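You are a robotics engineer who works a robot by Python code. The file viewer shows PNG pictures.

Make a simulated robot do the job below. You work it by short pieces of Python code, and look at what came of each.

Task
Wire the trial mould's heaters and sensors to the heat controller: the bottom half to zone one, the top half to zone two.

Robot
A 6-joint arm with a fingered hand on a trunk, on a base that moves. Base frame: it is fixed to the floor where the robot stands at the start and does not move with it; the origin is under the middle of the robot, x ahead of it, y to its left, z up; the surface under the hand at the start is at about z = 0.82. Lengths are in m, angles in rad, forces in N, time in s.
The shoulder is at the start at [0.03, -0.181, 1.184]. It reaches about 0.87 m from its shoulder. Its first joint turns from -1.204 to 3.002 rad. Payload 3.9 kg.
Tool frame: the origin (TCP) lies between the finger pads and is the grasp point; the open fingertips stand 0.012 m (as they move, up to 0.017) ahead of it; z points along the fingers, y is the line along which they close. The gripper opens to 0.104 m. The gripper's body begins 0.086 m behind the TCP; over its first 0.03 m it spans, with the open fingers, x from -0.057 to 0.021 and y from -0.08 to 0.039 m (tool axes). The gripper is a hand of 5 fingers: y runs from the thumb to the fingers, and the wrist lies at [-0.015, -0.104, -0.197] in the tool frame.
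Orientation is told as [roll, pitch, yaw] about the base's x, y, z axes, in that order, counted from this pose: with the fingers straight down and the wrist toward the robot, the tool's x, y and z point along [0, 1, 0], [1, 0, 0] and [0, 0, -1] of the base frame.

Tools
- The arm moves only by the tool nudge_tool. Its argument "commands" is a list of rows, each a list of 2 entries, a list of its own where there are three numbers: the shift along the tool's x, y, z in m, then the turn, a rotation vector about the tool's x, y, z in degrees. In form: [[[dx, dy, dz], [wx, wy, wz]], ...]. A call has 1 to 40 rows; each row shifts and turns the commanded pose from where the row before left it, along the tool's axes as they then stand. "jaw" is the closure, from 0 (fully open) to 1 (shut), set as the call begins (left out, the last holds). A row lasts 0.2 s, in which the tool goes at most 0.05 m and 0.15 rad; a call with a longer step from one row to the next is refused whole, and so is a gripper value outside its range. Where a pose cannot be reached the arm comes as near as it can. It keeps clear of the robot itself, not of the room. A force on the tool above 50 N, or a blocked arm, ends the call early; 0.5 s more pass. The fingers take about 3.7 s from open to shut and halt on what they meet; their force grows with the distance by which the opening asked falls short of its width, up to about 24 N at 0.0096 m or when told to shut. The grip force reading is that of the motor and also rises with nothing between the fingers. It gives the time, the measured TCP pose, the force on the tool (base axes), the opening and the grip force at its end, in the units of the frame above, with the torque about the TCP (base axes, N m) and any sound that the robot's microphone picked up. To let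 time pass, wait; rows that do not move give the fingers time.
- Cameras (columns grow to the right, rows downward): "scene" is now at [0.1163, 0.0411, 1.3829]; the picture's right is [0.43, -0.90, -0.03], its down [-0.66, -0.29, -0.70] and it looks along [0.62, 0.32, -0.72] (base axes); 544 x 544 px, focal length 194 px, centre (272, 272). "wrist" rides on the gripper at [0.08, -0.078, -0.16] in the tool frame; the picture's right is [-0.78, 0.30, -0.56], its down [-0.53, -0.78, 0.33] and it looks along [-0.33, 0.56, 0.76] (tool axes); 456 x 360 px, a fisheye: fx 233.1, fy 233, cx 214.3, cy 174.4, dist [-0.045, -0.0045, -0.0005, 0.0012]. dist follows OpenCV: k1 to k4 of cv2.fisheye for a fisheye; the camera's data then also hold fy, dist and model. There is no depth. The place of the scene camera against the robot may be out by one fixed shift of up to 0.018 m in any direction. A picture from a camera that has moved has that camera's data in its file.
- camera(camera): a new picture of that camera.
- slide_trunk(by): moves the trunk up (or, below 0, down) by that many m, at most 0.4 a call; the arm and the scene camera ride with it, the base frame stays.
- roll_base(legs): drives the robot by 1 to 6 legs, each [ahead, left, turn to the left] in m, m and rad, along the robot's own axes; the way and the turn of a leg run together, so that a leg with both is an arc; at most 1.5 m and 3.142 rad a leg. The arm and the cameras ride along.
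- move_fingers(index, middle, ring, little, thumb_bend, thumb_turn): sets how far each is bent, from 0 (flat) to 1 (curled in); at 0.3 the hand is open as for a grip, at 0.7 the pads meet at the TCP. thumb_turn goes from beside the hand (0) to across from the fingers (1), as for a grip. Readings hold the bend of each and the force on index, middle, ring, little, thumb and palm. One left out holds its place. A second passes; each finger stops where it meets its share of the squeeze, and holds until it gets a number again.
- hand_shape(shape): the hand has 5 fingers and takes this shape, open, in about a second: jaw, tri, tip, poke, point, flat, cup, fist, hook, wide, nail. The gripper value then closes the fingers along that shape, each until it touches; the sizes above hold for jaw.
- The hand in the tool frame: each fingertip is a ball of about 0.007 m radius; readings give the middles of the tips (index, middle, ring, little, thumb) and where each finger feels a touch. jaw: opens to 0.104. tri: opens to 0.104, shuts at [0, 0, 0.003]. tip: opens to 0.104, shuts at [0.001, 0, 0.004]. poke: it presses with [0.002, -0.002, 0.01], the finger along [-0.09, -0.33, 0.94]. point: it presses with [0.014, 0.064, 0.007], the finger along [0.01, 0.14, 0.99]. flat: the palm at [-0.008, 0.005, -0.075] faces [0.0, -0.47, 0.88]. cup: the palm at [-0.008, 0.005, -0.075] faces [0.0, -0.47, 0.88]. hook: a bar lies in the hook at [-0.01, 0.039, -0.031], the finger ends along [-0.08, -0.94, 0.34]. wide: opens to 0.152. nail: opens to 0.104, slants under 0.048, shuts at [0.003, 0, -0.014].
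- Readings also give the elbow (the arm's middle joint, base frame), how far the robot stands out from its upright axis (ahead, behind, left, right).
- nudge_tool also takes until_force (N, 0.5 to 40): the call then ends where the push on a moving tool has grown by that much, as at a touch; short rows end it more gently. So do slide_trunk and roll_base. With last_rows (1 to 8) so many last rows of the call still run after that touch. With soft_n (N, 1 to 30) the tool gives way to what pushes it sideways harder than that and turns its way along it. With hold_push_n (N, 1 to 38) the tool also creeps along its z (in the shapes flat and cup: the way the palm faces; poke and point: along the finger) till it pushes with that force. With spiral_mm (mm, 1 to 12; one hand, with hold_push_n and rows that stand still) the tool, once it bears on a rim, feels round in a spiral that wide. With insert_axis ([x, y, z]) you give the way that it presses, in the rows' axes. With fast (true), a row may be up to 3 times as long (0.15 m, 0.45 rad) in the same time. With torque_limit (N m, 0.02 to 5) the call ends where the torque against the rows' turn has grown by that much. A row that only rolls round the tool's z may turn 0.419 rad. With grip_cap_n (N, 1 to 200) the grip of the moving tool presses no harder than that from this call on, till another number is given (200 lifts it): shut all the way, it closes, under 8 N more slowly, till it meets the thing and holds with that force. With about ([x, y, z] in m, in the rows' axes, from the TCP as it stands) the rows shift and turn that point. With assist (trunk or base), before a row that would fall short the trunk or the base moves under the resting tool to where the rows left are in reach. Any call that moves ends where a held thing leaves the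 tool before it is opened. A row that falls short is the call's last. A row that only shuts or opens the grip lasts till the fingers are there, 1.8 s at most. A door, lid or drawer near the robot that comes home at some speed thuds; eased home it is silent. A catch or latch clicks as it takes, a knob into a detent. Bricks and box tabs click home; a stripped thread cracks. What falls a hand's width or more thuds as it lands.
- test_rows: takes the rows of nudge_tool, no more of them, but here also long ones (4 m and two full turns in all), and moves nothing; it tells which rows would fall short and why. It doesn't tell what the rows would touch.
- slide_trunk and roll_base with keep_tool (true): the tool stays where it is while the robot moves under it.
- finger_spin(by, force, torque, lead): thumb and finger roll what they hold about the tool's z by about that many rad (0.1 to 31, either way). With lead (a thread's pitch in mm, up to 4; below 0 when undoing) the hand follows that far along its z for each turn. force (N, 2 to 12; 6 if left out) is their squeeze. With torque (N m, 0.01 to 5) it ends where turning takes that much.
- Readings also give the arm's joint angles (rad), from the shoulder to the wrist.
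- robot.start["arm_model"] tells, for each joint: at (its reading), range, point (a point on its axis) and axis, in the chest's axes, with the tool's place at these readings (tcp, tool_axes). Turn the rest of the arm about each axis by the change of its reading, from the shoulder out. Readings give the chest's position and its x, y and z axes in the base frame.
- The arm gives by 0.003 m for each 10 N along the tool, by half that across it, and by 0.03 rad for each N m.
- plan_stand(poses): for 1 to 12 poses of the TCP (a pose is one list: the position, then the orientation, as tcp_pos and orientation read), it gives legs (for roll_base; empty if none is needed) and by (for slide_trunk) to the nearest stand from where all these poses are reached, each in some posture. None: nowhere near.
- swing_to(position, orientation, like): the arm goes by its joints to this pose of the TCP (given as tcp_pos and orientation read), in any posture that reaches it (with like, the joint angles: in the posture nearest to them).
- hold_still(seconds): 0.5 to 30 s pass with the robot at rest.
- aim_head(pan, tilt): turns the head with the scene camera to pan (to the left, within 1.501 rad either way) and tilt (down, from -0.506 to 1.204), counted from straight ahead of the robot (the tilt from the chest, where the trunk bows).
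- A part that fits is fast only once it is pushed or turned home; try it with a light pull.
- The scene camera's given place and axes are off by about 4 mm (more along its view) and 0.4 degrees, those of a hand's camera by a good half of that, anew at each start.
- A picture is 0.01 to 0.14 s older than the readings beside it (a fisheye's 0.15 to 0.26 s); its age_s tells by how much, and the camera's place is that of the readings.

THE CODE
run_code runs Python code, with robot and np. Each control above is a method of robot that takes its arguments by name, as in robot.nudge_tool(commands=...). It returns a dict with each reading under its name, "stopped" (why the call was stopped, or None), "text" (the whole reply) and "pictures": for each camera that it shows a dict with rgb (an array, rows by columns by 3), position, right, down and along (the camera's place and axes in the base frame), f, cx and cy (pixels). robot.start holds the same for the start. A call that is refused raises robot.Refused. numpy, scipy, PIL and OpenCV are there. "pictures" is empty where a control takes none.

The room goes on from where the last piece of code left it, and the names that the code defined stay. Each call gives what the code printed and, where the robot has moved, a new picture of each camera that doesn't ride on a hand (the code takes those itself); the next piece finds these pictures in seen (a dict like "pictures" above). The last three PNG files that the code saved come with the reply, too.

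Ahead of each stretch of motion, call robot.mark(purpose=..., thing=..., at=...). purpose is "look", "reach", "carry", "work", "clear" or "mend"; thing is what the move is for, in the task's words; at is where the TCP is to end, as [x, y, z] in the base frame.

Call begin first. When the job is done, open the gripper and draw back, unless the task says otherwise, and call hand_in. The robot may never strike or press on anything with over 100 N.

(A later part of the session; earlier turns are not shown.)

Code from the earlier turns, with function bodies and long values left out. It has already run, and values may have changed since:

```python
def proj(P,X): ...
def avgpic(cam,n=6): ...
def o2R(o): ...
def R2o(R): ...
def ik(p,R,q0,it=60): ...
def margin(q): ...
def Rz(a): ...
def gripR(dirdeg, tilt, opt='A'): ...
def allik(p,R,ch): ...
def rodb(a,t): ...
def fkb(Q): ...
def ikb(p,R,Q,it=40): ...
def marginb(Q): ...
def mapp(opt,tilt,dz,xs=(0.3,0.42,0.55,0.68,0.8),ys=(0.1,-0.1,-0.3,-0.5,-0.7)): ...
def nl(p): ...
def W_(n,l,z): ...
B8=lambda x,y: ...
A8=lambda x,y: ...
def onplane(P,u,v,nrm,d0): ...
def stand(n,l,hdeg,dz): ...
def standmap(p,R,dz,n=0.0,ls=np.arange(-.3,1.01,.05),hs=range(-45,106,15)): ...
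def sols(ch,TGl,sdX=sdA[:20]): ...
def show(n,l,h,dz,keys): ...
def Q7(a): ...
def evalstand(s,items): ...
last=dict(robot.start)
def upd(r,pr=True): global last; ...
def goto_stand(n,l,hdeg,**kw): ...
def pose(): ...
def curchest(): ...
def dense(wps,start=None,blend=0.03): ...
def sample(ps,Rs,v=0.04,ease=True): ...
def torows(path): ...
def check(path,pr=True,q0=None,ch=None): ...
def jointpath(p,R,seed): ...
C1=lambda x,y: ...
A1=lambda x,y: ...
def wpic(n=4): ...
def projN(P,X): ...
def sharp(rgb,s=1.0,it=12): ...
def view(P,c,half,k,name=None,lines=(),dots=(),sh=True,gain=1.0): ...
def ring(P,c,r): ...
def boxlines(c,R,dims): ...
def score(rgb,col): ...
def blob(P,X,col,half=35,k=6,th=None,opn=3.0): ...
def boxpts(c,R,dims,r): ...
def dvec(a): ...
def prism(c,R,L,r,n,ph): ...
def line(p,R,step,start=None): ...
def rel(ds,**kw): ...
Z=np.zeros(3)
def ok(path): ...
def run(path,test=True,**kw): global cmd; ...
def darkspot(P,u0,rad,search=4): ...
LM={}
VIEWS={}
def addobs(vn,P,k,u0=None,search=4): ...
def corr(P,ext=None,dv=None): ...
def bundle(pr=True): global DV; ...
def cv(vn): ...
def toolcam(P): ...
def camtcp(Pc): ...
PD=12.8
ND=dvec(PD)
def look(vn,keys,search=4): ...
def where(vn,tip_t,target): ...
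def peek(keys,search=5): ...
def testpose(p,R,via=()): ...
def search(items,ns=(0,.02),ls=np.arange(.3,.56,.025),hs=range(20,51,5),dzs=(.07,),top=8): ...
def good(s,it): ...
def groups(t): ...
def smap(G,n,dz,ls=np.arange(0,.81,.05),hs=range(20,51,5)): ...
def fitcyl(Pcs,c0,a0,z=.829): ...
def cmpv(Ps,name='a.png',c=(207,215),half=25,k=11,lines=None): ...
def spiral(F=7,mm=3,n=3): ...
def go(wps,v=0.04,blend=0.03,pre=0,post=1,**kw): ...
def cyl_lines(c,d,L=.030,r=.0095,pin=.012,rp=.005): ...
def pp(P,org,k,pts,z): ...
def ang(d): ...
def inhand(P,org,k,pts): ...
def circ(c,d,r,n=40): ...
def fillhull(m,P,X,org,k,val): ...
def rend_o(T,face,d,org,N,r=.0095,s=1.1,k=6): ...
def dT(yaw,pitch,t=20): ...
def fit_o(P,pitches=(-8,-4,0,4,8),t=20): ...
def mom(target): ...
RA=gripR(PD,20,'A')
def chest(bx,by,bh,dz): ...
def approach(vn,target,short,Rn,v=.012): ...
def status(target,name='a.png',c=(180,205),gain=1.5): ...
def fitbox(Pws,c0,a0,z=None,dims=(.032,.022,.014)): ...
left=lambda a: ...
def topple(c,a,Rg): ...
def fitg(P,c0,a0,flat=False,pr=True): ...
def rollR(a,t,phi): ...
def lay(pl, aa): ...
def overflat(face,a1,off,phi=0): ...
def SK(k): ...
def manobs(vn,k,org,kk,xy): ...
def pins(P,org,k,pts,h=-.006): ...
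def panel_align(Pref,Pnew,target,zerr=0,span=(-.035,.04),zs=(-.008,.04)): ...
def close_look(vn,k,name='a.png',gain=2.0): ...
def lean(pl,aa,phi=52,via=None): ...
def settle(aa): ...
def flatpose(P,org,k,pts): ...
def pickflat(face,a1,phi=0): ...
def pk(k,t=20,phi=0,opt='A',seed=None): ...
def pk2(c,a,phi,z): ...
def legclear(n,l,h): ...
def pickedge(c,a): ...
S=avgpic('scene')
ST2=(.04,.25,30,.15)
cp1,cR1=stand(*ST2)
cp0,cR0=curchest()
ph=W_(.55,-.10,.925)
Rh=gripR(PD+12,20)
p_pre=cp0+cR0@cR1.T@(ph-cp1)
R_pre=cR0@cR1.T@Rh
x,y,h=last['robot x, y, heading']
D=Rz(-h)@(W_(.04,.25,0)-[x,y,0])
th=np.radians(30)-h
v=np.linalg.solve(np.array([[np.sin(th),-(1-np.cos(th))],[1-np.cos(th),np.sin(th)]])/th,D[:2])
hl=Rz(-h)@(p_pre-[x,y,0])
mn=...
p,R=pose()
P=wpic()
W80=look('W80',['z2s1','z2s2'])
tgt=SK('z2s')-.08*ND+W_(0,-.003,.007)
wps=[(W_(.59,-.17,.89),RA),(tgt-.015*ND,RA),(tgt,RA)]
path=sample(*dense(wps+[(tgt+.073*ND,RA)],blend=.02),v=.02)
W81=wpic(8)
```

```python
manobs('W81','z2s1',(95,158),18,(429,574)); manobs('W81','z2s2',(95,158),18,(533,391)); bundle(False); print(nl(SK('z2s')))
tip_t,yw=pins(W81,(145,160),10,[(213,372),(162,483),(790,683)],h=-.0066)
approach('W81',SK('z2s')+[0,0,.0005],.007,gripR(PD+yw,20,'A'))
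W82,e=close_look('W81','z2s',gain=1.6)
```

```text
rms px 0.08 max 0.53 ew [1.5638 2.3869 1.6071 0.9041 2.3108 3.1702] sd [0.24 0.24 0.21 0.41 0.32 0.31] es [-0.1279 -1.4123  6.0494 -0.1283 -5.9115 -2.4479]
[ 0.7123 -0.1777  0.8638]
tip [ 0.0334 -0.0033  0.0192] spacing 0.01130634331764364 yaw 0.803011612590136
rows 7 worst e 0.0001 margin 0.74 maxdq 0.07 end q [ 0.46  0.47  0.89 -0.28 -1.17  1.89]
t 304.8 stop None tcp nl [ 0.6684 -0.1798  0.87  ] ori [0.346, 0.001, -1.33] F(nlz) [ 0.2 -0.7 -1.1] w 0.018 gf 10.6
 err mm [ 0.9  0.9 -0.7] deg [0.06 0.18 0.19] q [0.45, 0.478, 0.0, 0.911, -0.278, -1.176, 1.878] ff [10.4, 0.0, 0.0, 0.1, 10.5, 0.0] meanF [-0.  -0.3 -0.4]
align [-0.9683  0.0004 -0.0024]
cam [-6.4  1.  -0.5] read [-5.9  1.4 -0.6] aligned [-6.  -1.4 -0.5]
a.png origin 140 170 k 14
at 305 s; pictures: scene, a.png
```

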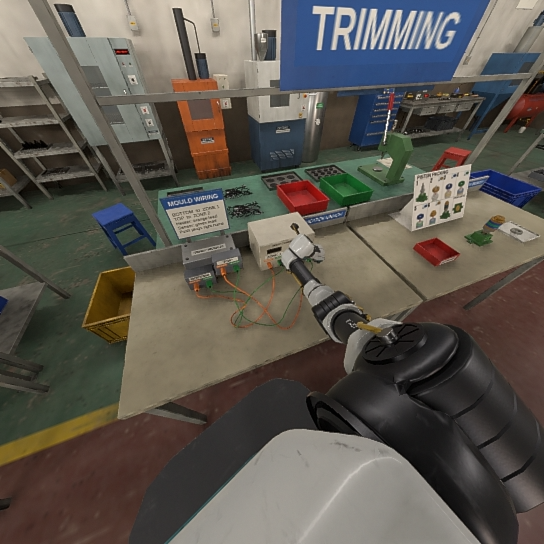

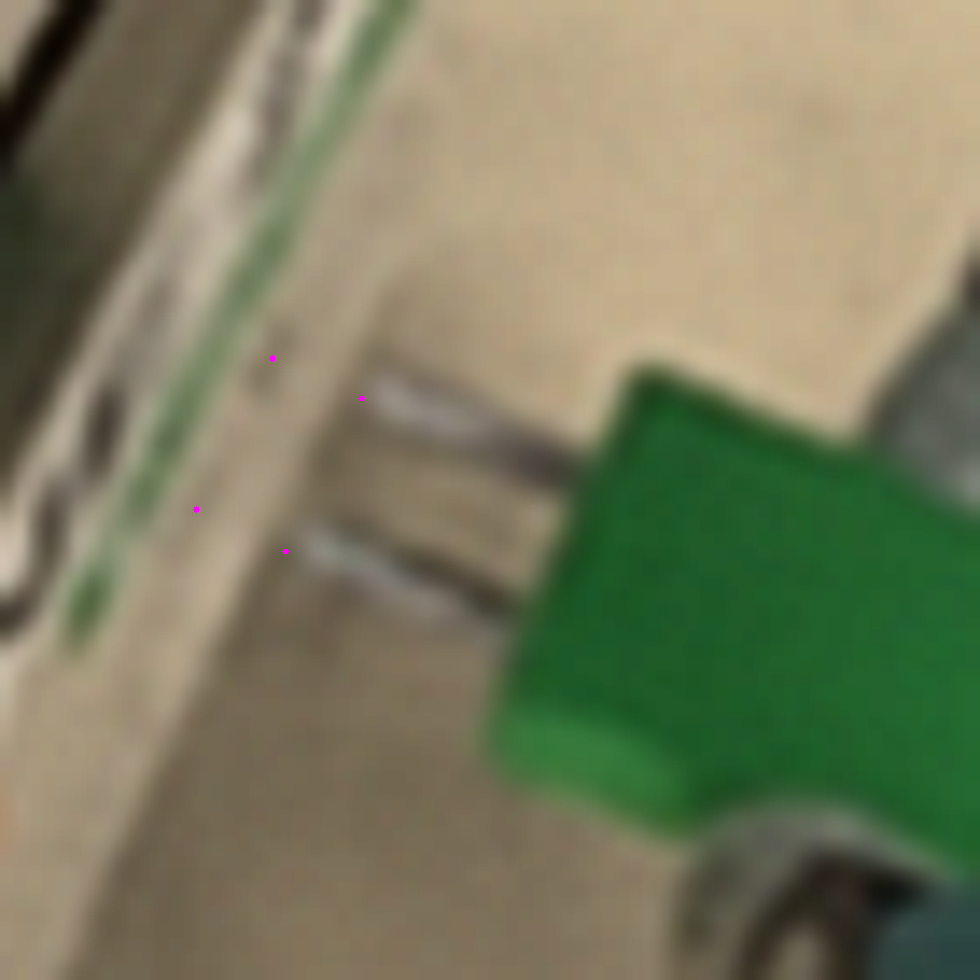

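```python
robot.mark(purpose='work',thing='push sensor plug into the zone 2 sensor socket',at=(pose()[0]+.02*ND).tolist())
r=rel([.001*ND+W_(0,.001,.001)]+[.0015*ND]*12+[Z],until_force=5)
P=status(SK('z2s'))
```

```text
t 308.2 stop stopped in row 14: the force on the tool changed by as much as was asked; the commanded pose now lies on the row's line, as far along as the tool got tcp nl [ 0.6844 -0.1789  0.8708] ori [0.34, 0.0, -1.33] F(nlz) [-3.3  1.4  0.1] w 0.0162 gf 24.4
 err mm [-3.   0.1 -0.2] deg [-0.06  0.34  0.  ] q [0.541, 0.461, 0.0, 0.778, -0.316, -1.126, 1.873] ff [22.6, 0.0, 0.1, 0.0, 22.8, 0.1] 
 !! stopped in row 14: the force on the tool changed by as much as was asked; the commanded pose now lies on the row's line, as far along as the tool got
tip-socket cam [9.3 0.5 0. ] read [10.1  2.3  0. ] [[0.0014, 0.0099, 0.0035], None, None, None, [0.0002, -0.0149, 0.0029]] [-0.02, -0.01, 0.02]
a.png origin 140 165 k 13
at 308 s; pictures: scene, a.png
```

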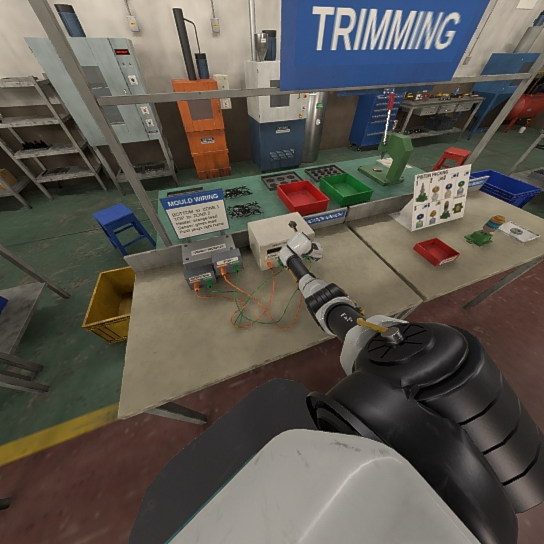

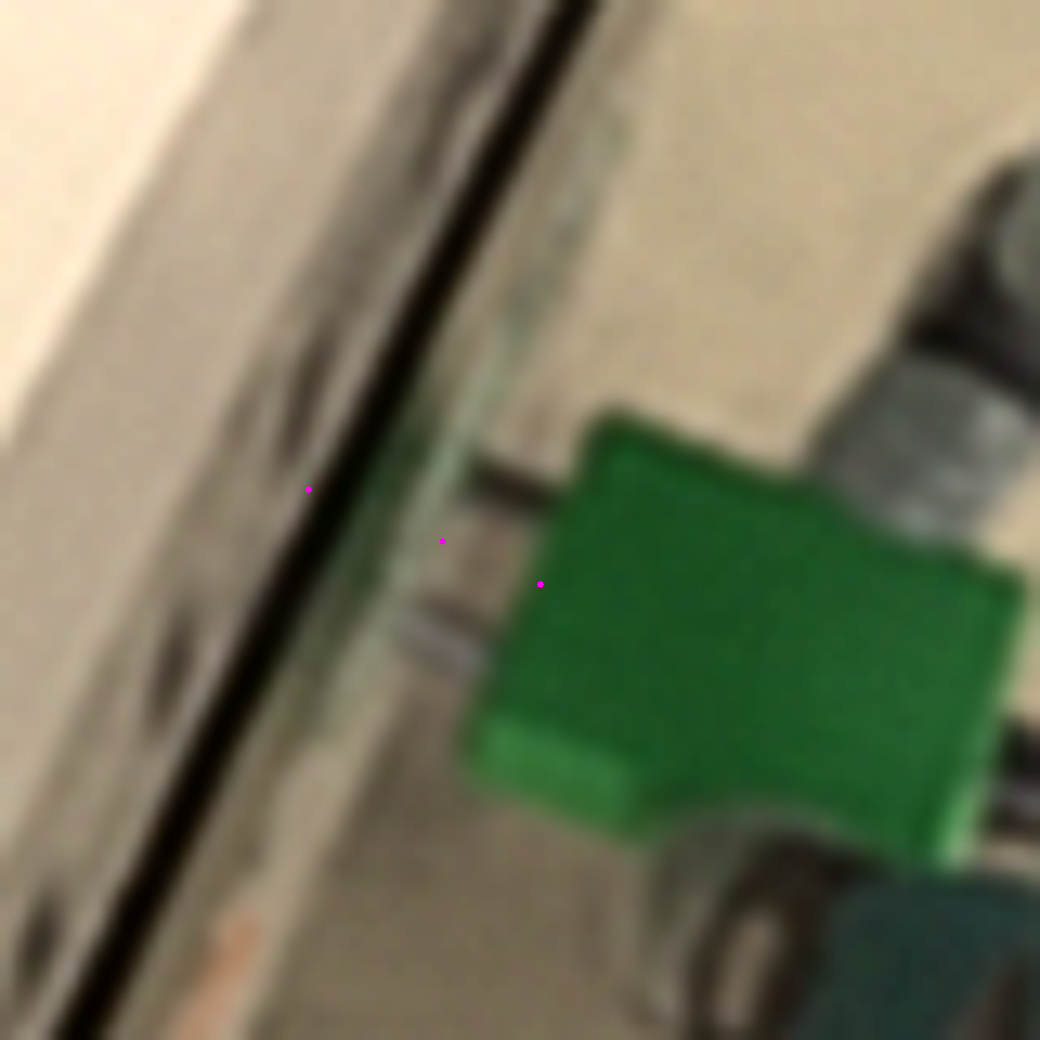

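```python
r=rel([W_(.003,.0006,0)]*6+[Z,Z],until_force=17)
P=status(SK('z2s'),c=(195,210))
```

```text
t 310.2 stop None tcp nl [ 0.6948 -0.1779  0.8713] ori [0.331, -0.002, -1.343] F(nlz) [-15.2  -1.5   2.3] w 0.0162 gf 23.7
 err mm [-7.7 -2.6  0.5] deg [-0.11  0.52 -0.75] q [0.641, 0.442, 0.0, 0.62, -0.367, -1.072, 1.883] ff [24.6, 0.0, 0.0, 0.1, 22.9, 0.0] meanF [-17.2  -1.2   1.5]
 !! heard: snap
tip-socket cam [20.2  2.2  0.7] read [20.4  2.8  0.2] [[0.0005, 0.0114, 0.0032], None, None, None, [-0.0033, -0.0134, 0.0027]] [0.01, 0.03, -0.17]
a.png origin 155 170 k 13
at 310 s; pictures: scene, a.png
```

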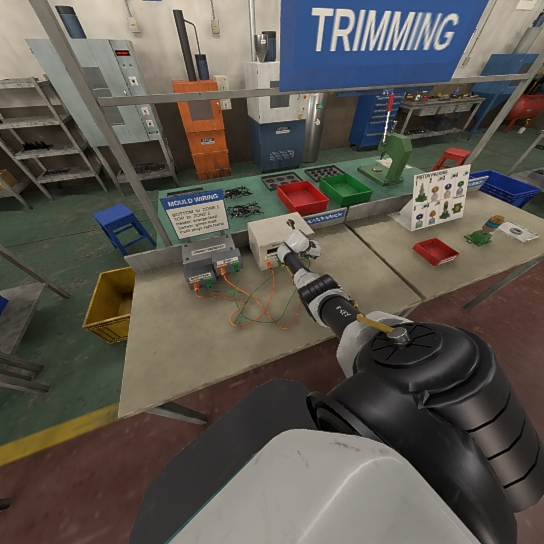

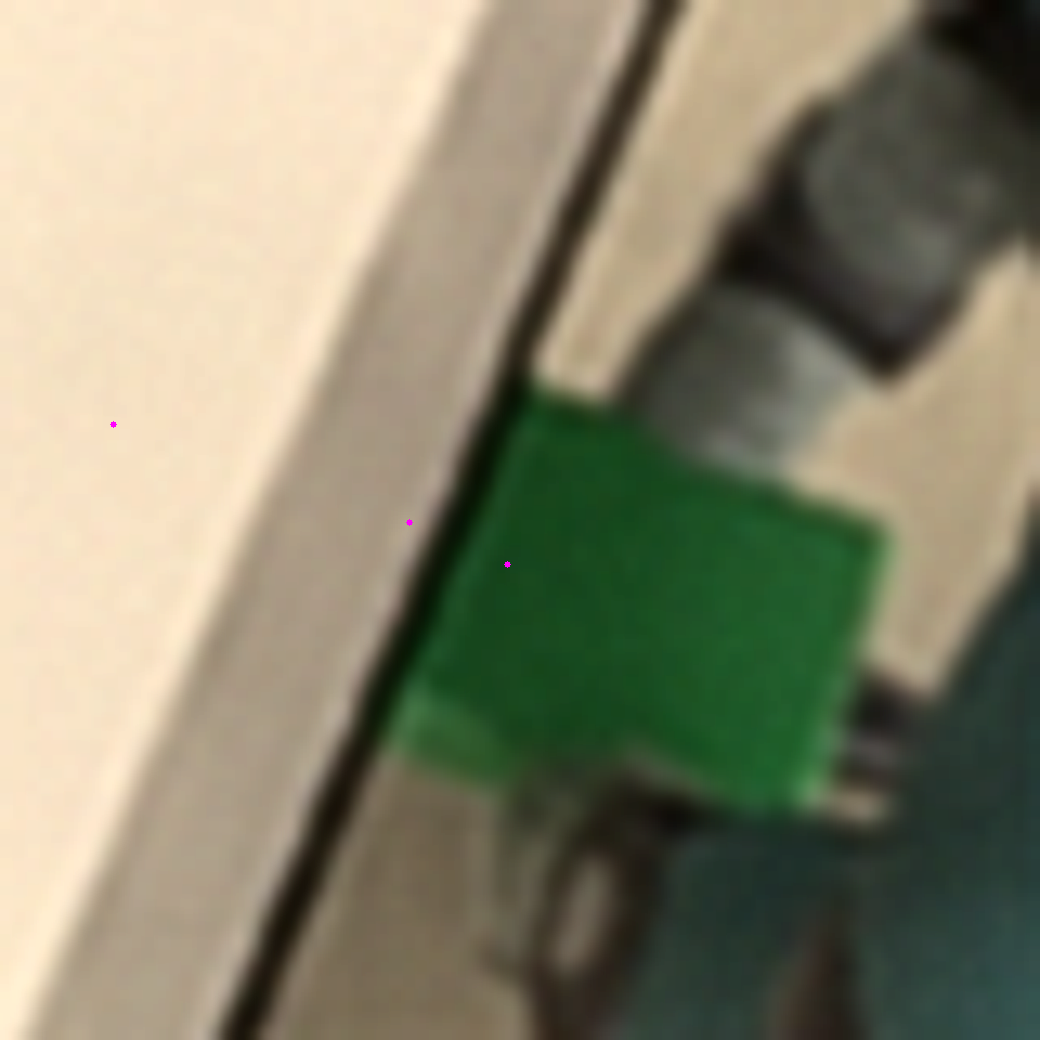

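```python
robot.mark(purpose='work',thing='light pull on the zone 2 sensor plug',at=(pose()[0]-.013*ND).tolist())
r=rel([W_(-.004,-.001,0)]*3+[W_(-.0018,0,0),Z,Z,Z])
P=status(SK('z2s'),c=(195,210))
```

```text
t 312.0 stop None tcp nl [ 0.691  -0.1785  0.8711] ori [0.346, 0.001, -1.331] F(nlz) [ 4.6 -1.3 -0.6] w 0.0163 gf 24.1
 err mm [10.   2.4 -0.2] deg [ 0.17 -0.86  0.69] q [0.567, 0.454, 0.0, 0.742, -0.33, -1.107, 1.878] ff [22.9, 0.0, 0.0, 0.0, 21.4, 0.0] meanF [ 3.7 -0.8 -0.8]
tip-socket cam [16.5  2.9 -0.6] read [16.7  2.6  0.5] [[0.0015, 0.0111, 0.004], None, None, None, [-0.0002, -0.0136, 0.0021]] [-0.03, -0.01, 0.0]
a.png origin 155 170 k 13
at 312 s; pictures: scene, a.png
```

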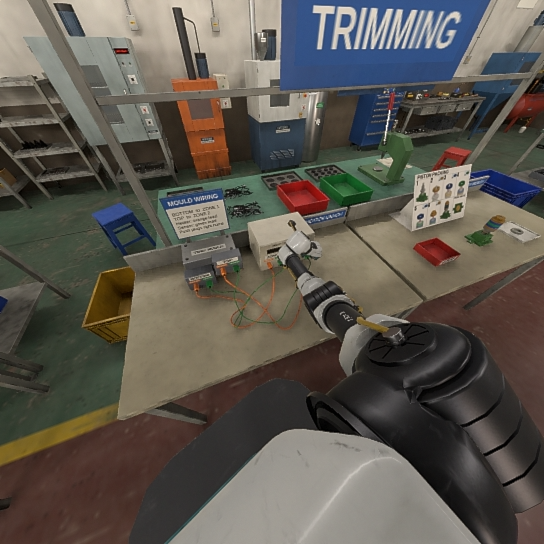

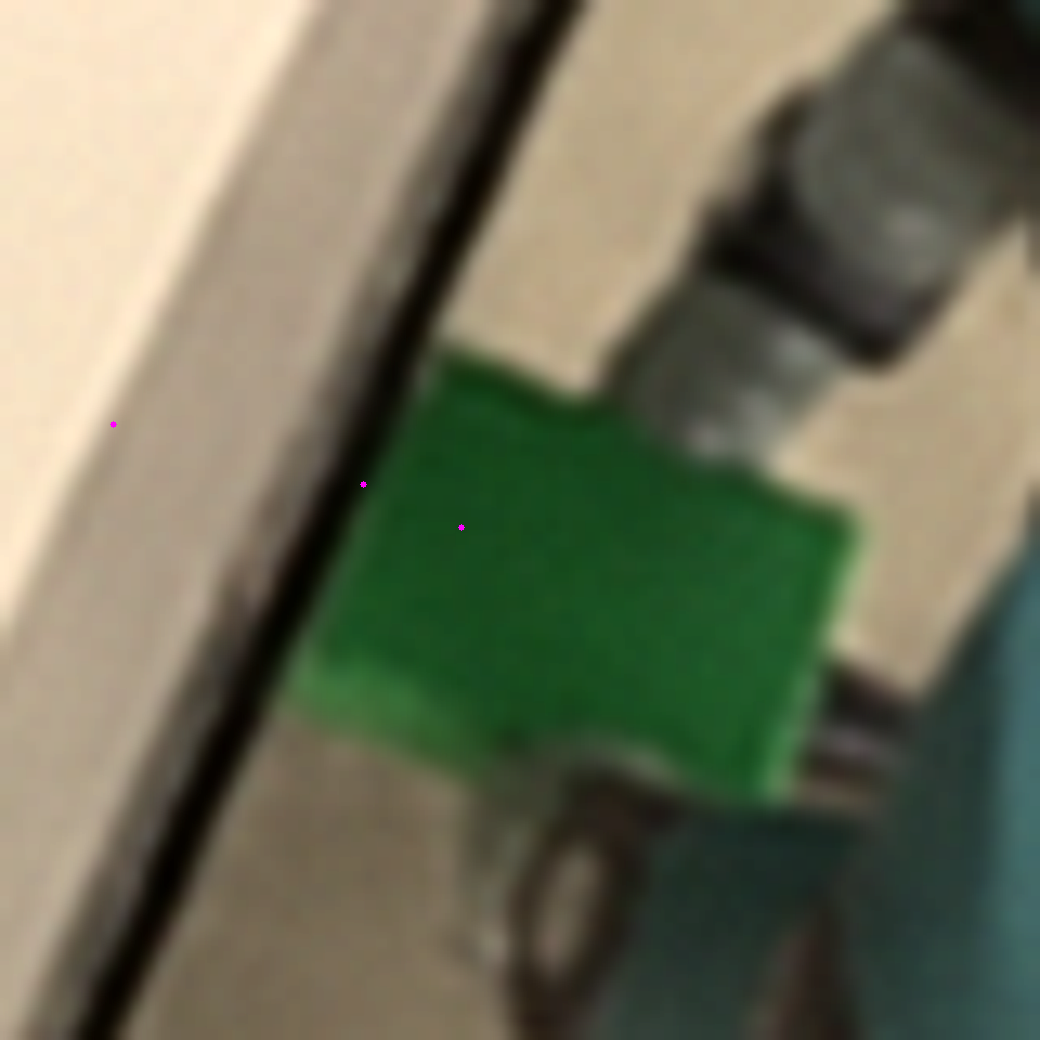

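```python
pend=W_(.50,-.19,.975)
robot.mark(purpose='clear',thing='zone 2 sensor plug and the leads',at=pend.tolist())
rel([.0025*ND,.0015*ND])
rel([Z,Z],jaw=.68)
P=wpic(); view(corr(P),(195,210),40,13,'c.png',gain=1.5)
p,R=pose()
assert last['finger forces'][0]<1 and last['finger forces'][4]<1
path=sample(*dense([(p-.02*ND+[0,0,.042],R),(pend,gripR(PD+10,20))],blend=.02),v=.04); check(path); print(ok(path))
```

```text
t 312.8 stop None tcp nl [ 0.6936 -0.1796  0.8709] ori [0.341, 0.0, -1.33] F(nlz) [-1.6 -0.2  1. ] w 0.0182 gf 10.9
 err mm [-1.4 -1.  -0.2] deg [-0.06  0.29  0.06] q [0.592, 0.45, 0.0, 0.696, -0.34, -1.089, 1.876] ff [11.3, 0.0, 0.0, 0.0, 10.5, 0.2] 
t 314.9 stop None tcp nl [ 0.6935 -0.1772  0.8723] ori [0.342, 0.001, -1.33] F(nlz) [ 0.6 -0.9  0.2] w 0.0349 gf 0.0
 err mm [-0.1  2.4  1.4] deg [ 0.06 -0.06 -0.  ] q [0.59, 0.45, 0.0, 0.702, -0.34, -1.093, 1.876] ff [0.0, 0.0, 0.0, 0.0, 0.1, 0.1] meanF [-0.6 -0.3  0. ]
c.png origin 155 170 k 13
[ 0.693 -0.177  0.872] [ 0.6   0.45  0.68 -0.35 -1.08  1.88] e0.0001 m0.64 elb [0.32 0.   1.11] wr [ 0.61 -0.07  1.05]
[ 0.689 -0.177  0.883] [ 0.56  0.46  0.78 -0.32 -1.14  1.86] e0.0000 m0.75 elb [ 0.31 -0.    1.1 ] wr [ 0.61 -0.07  1.06]
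[ 0.677 -0.177  0.907] [ 0.48  0.49  0.97 -0.26 -1.26  1.83] e0.0001 m0.74 elb [ 0.29 -0.02  1.09] wr [ 0.6  -0.07  1.09]
[ 0.644 -0.179  0.925] [ 0.31  0.56  1.25 -0.16 -1.38  1.83] e0.0002 m0.62 elb [ 0.25 -0.05  1.08] wr [ 0.56 -0.08  1.11]
[ 0.608 -0.182  0.937] [ 0.14  0.65  1.48 -0.05 -1.46  1.87] e0.0001 m0.55 elb [ 0.21 -0.09  1.08] wr [ 0.52 -0.08  1.12]
[ 0.572 -0.185  0.95 ] [-0.06  0.79  1.69  0.07 -1.49  1.98] e0.0002 m0.51 elb [ 0.17 -0.13  1.1 ] wr [ 0.48 -0.09  1.13]
[ 0.536 -0.187  0.962] [-0.33  1.03  1.88  0.23 -1.45  2.22] e0.0000 m0.55 elb [ 0.15 -0.19  1.17] wr [ 0.44 -0.09  1.14]
[ 0.511 -0.189  0.971] [-0.79  1.56  2.01  0.45 -1.23  2.77] e0.0214 m0.23 elb [ 0.2  -0.23  1.31] wr [ 0.42 -0.08  1.14]
[ 0.5   -0.19   0.975] [-0.8   1.56  2.07  0.47 -1.24  2.78] e0.0480 m0.22 elb [ 0.2  -0.23  1.31] wr [ 0.41 -0.07  1.14]
rows 8 worst e 0.0480 margin 0.22 maxdq 0.56 end q [-0.8   1.56  2.07  0.47 -1.24  2.78]
TEST: would fall short: row 7, 8 (row 7: the arm can't take that pose from this posture; short by 0.016 m and 0.017 rad; no clear posture reaches the last pose from here; it does with the base -0.071 m ahead and 0.071 to the left; it does with the tool turned by [-0.087, -0.244, -0.07] rad about the base axes; with assist the robot looks for a place from which the rows are in reach)
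False
at 315 s; pictures: scene, c.png
```

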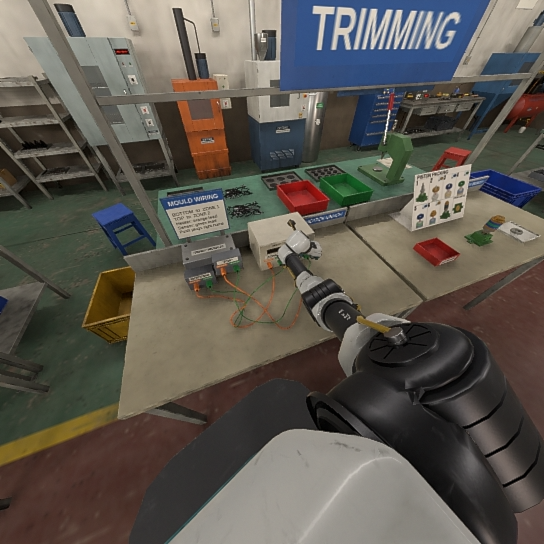

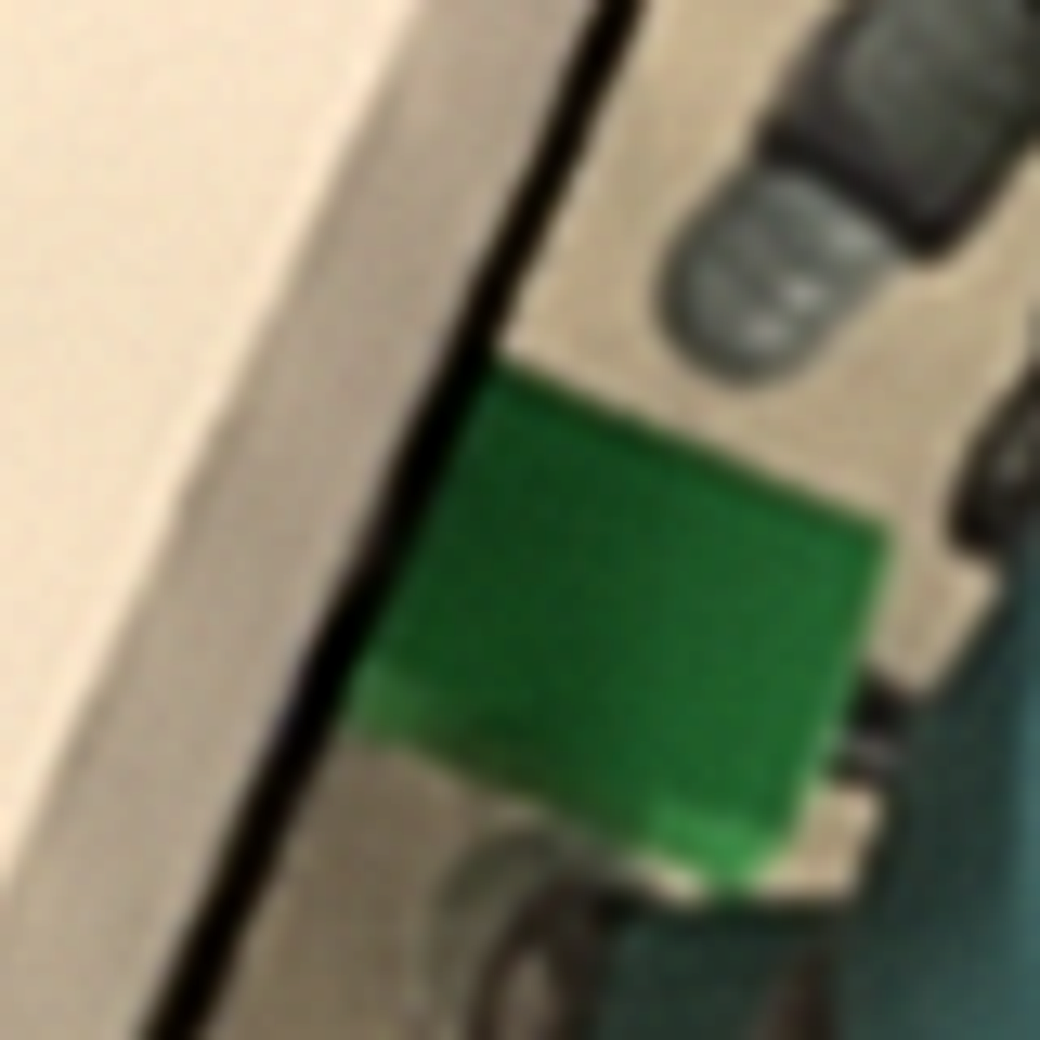

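```python
pend=W_(.525,-.19,.955)
robot.mark(purpose='clear',thing='zone 2 sensor plug and the leads',at=pend.tolist())
wps=[(p-.018*ND+[0,0,.042],R),(pend,gripR(PD+10,32))]
go(wps,v=.035,blend=.02,post=2,jaw=0.2)
S=avgpic('scene',8); view(S,(250,275),80,7,'a.png',gain=1.2)
P=wpic(8); view(corr(P),(130,170),110,5,'b.png',gain=1.3)
print(last['touch'],last['finger forces'])
```

```text
rows 10 worst e 0.0037 margin 0.12 maxdq 0.30 end q [-0.79  1.37  1.93  0.11 -1.12  2.88]
TEST: would fall short: row 8 (row 8: the arm can't take that pose from this posture; short by 0.008 m and 0.017 rad; no clear posture reaches the last pose from here; it does with the base -0.071 m ahead and 0.071 to the left; it does with the tool turned by [-0.07, -0.227, -0.105] rad about the base axes; with assist the robot looks for a place from which the rows are in reach)
Traceback (most recent call last):
  File "code133", line 4, in <module>
    go(wps,v=.035,blend=.02,post=2,jaw=0.2)
    ~~^^^^^^^^^^^^^^^^^^^^^^^^^^^^^^^^^^^^^
  File "code47", line 3, in go
    path=sample(*dense(wps,blend=blend),v=v); path=[path[0]]*pre+path+[path[-1]]*post; check(path,False); return run(path,**kw)
                                                                                                                 ~~~^^^^^^^^^^^
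  File "code21", line 9, in run
    if test: assert ok(path)
                    ~~^^^^^^
AssertionError
at 315 s; pictures: scene
```

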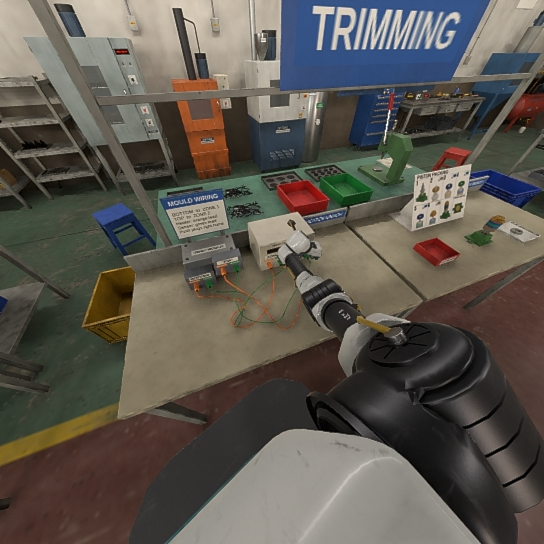

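```python
pend=W_(.515,-.13,.95)
robot.mark(purpose='clear',thing='zone 2 sensor plug and the leads',at=pend.tolist())
wps=[(p-.018*ND+[0,0,.042],R),(pend,gripR(PD+18,17))]
go(wps,v=.035,blend=.02,post=2,jaw=0.2)
S=avgpic('scene',8); view(S,(250,275),80,7,'a.png',gain=1.2)
P=wpic(8); view(corr(P),(130,190),130,4,'b.png',gain=1.3)
print(last['touch'],last['finger forces'])
```

```text
rows 11 worst e 0.0001 margin 0.50 maxdq 0.23 end q [-0.32  0.87  1.99  0.11 -1.5   2.01]
t 318.0 stop None tcp nl [ 0.5149 -0.1328  0.9471] ori [0.302, -0.002, -1.034] F(nlz) [-0.1 -0.1 -0.2] w 0.0836 gf 0.1
 err mm [-0.1 -2.8 -2.9] deg [-0.02 -0.32 -0.04] q [-0.335, 0.885, 0.0, 1.997, 0.112, -1.491, 2.032] ff [0.0, 0.0, 0.0, 0.1, 0.0, 0.1] meanF [0.2 0.2 0.2]
a.png origin 170 195 k 7
b.png origin 0 60 k 4
[[0.001, 0.0102, 0.0043], None, None, None, [-0.0021, -0.0151, 0.0018]] [0.0, 0.0, 0.0, 0.1, 0.0, 0.1]
at 318 s; pictures: scene, a.png, b.png
```

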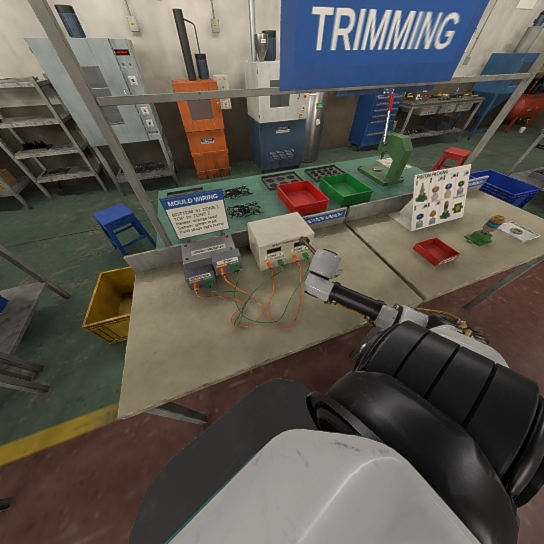

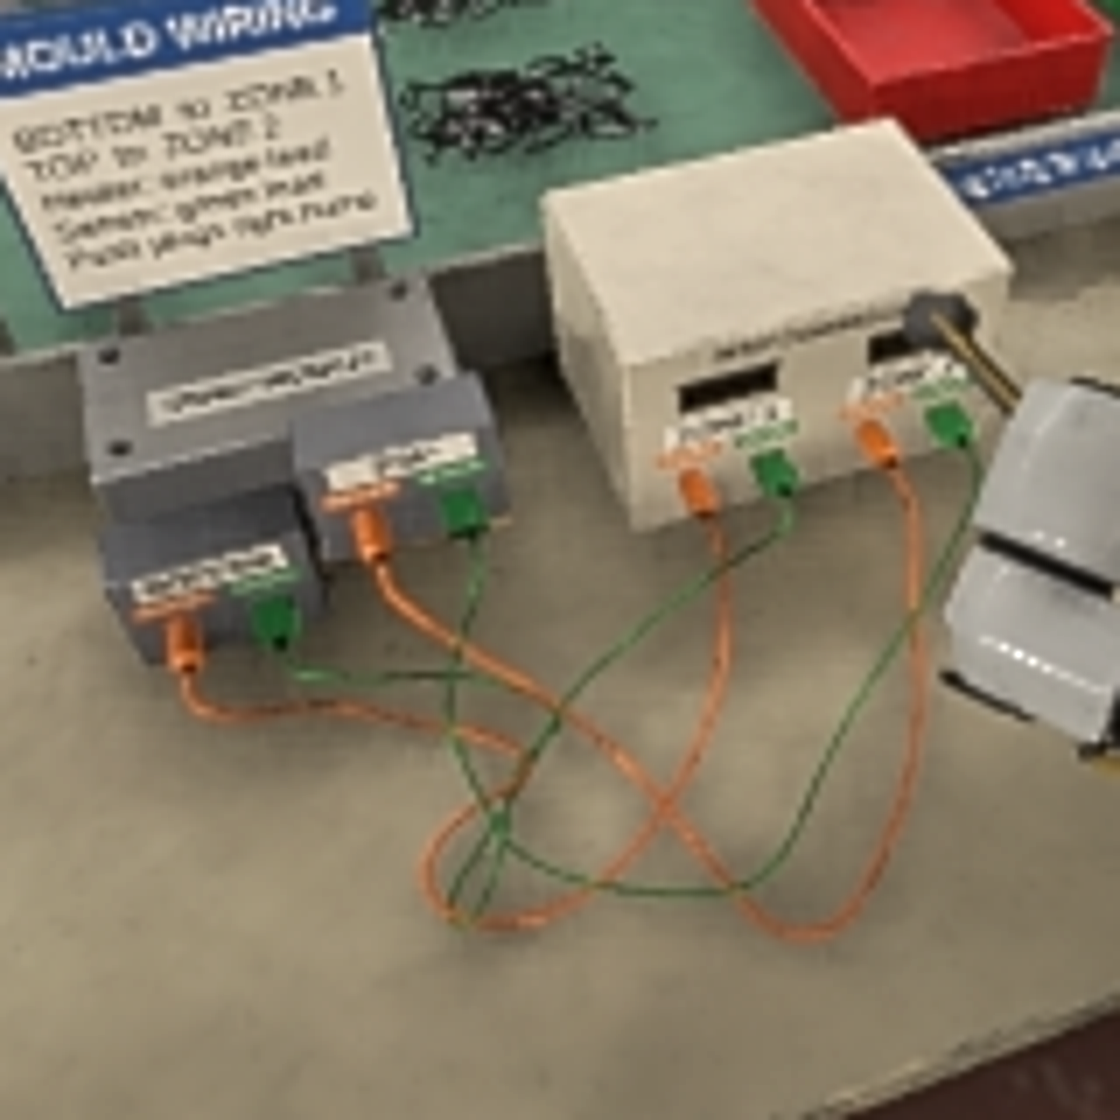

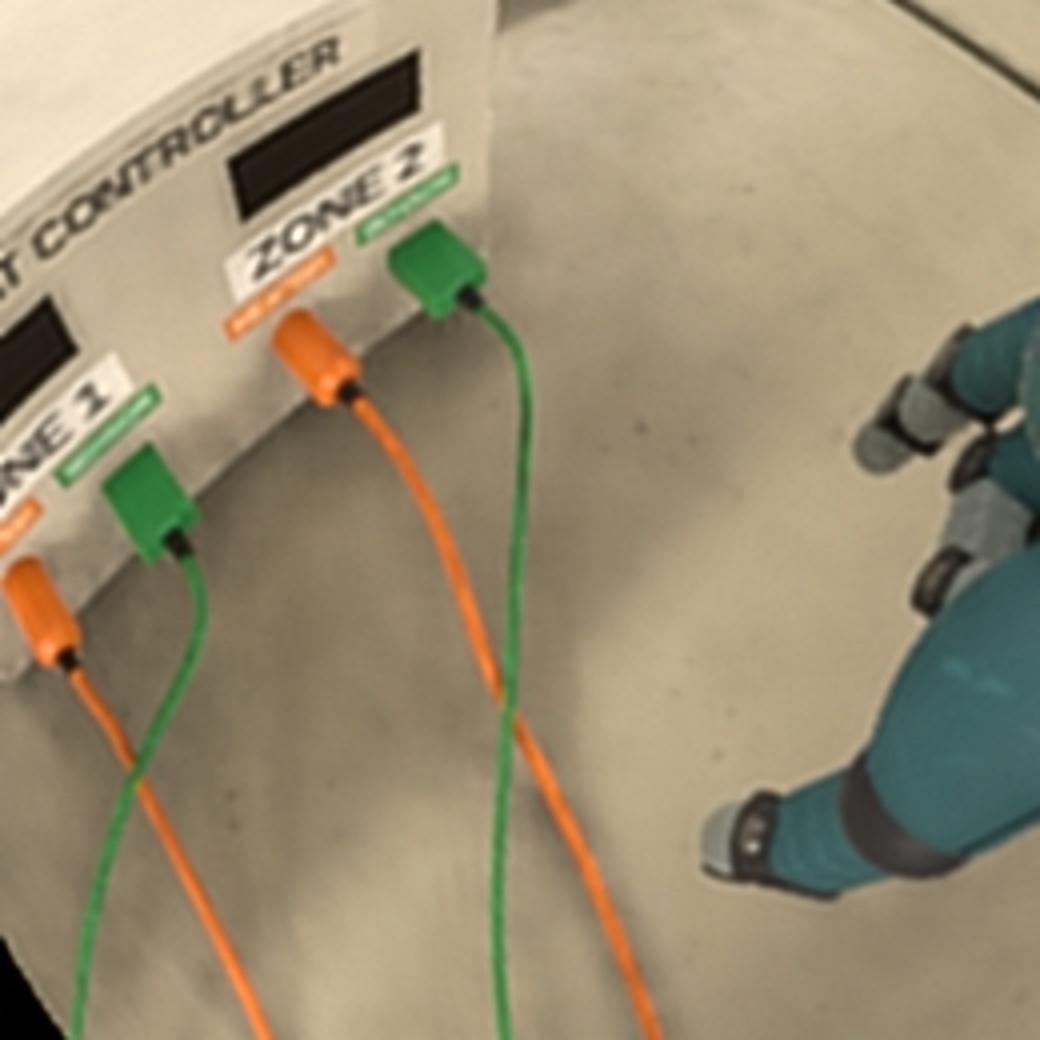

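```python
Rp=Rz(np.radians(PD)); L=[]
for k in ('bs','ts','z1s','z2s'): L+=boxlines(SK(k)-.015*ND,Rp,(.030,.024,.012))
D=[SK(k) for k in ('bh','th','z1h','z2h')]+[SK(k)-.04*ND for k in ('bh','th','z1h','z2h')]
view(corr(P),(65,170),65,8,'a.png',lines=L[24:],dots=D,gain=1.3)
view(corr(S),(217,275),30,18,'b.png',lines=L[:24],dots=D,gain=1.3)
r=robot.camera(camera='scene'); print(r['text'][:900])
```

```text
Traceback (most recent call last):
  File "code135", line 3, in <module>
    D=[SK(k) for k in ('bh','th','z1h','z2h')]+[SK(k)-.04*ND for k in ('bh','th','z1h','z2h')]
       ~~^^^
  File "code83", line 2, in SK
    def SK(k): return (LM[k+'1']+LM[k+'2'])/2
                       ~~^^^^^^^
KeyError: 'bh1'
at 318 s; pictures: none, as the robot has not moved
```

```python
H=[W_(.719,.3485,.853),W_(.718,.221,.904),W_(.7146,.011,.864),W_(.712,-.121,.864)]
D=H+[h_-.04*ND for h_ in H]
view(corr(P),(65,170),65,8,'a.png',lines=L[24:],dots=D[2:4]+D[6:],gain=1.3)
view(corr(S),(217,275),30,18,'b.png',lines=L[:24],dots=D,gain=1.3)
r=robot.camera(camera='scene'); print(r['text'][:900])
```

```text
a.png origin 0 105 k 8
b.png origin 187 245 k 18
taken
at 318 s; pictures: a.png, b.png
```

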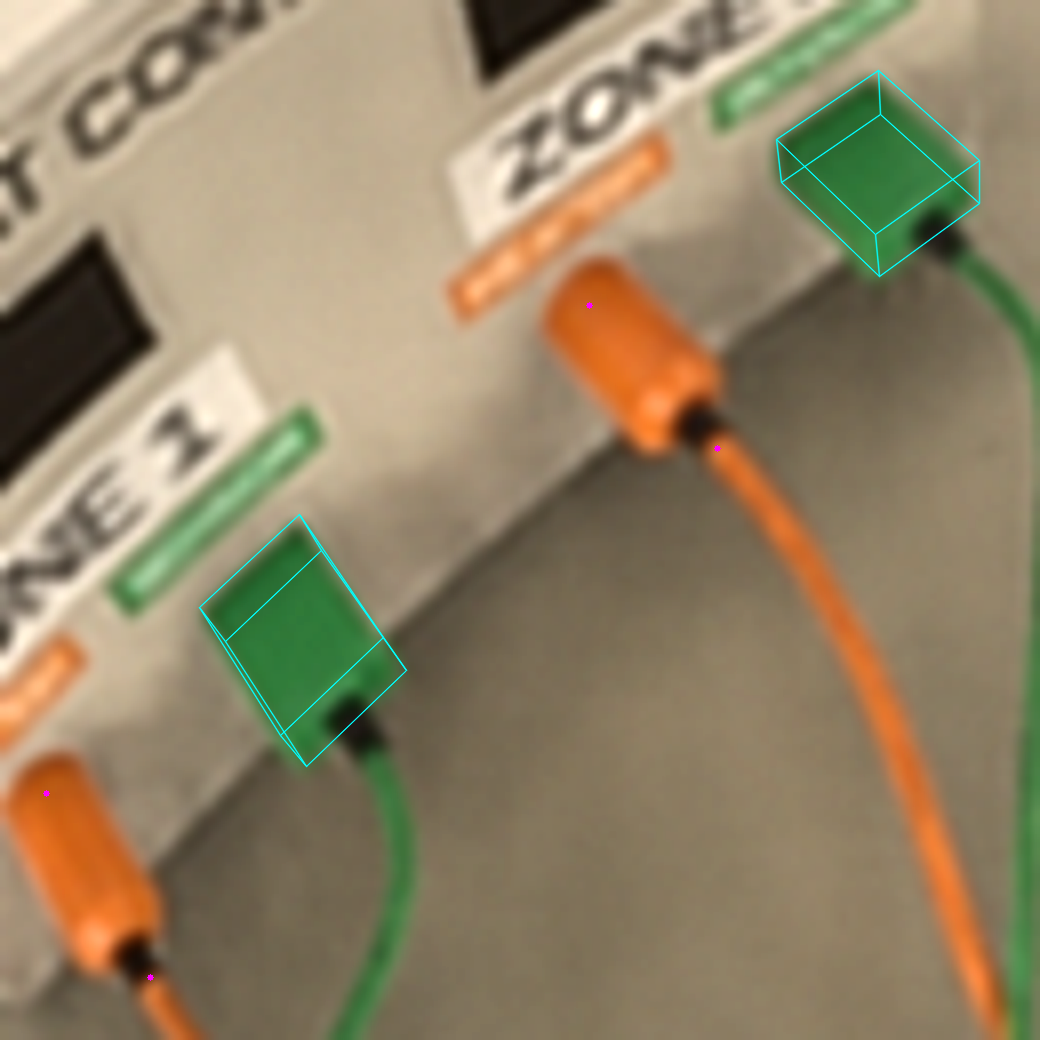

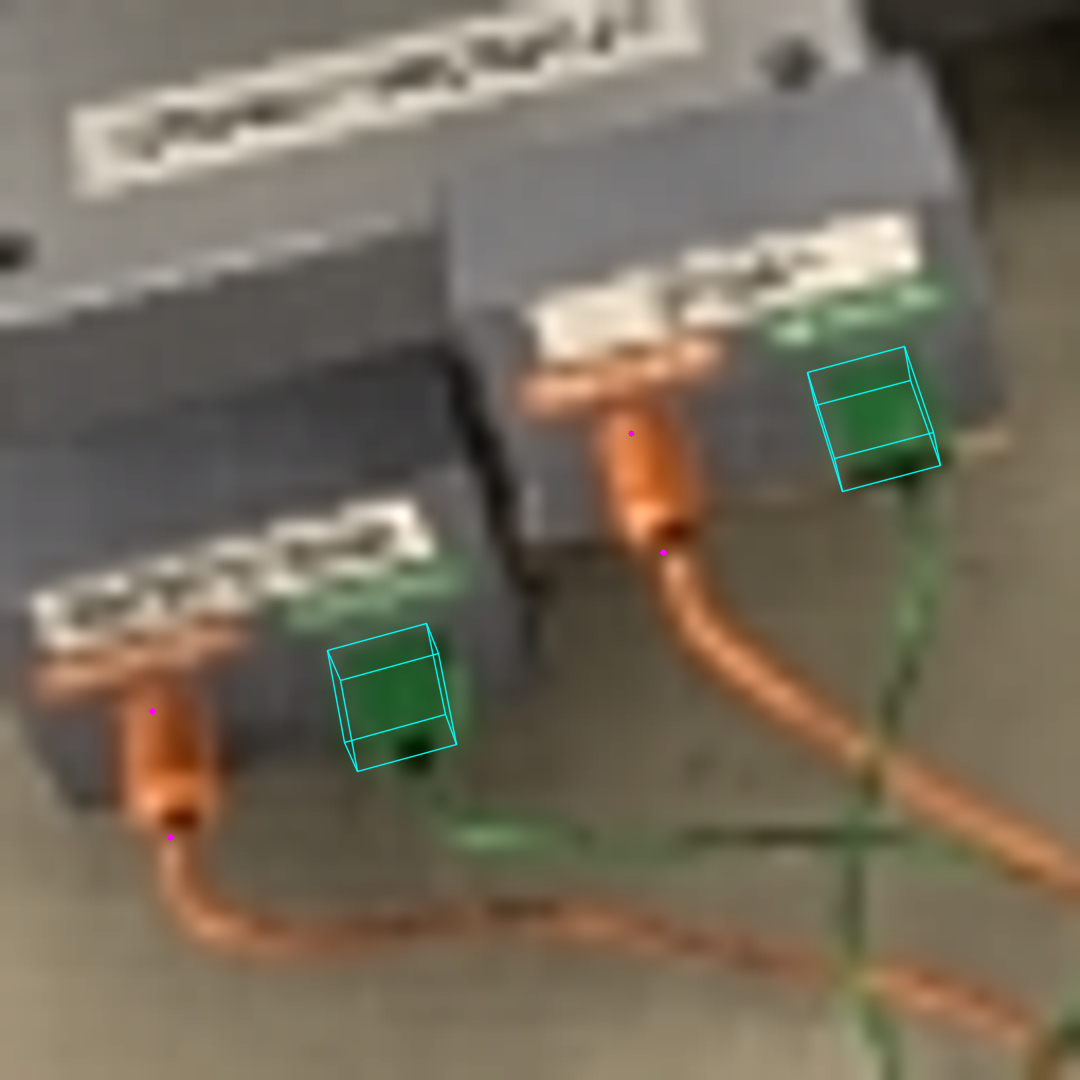

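Request:
hand_in()

```text
Handed in.
```

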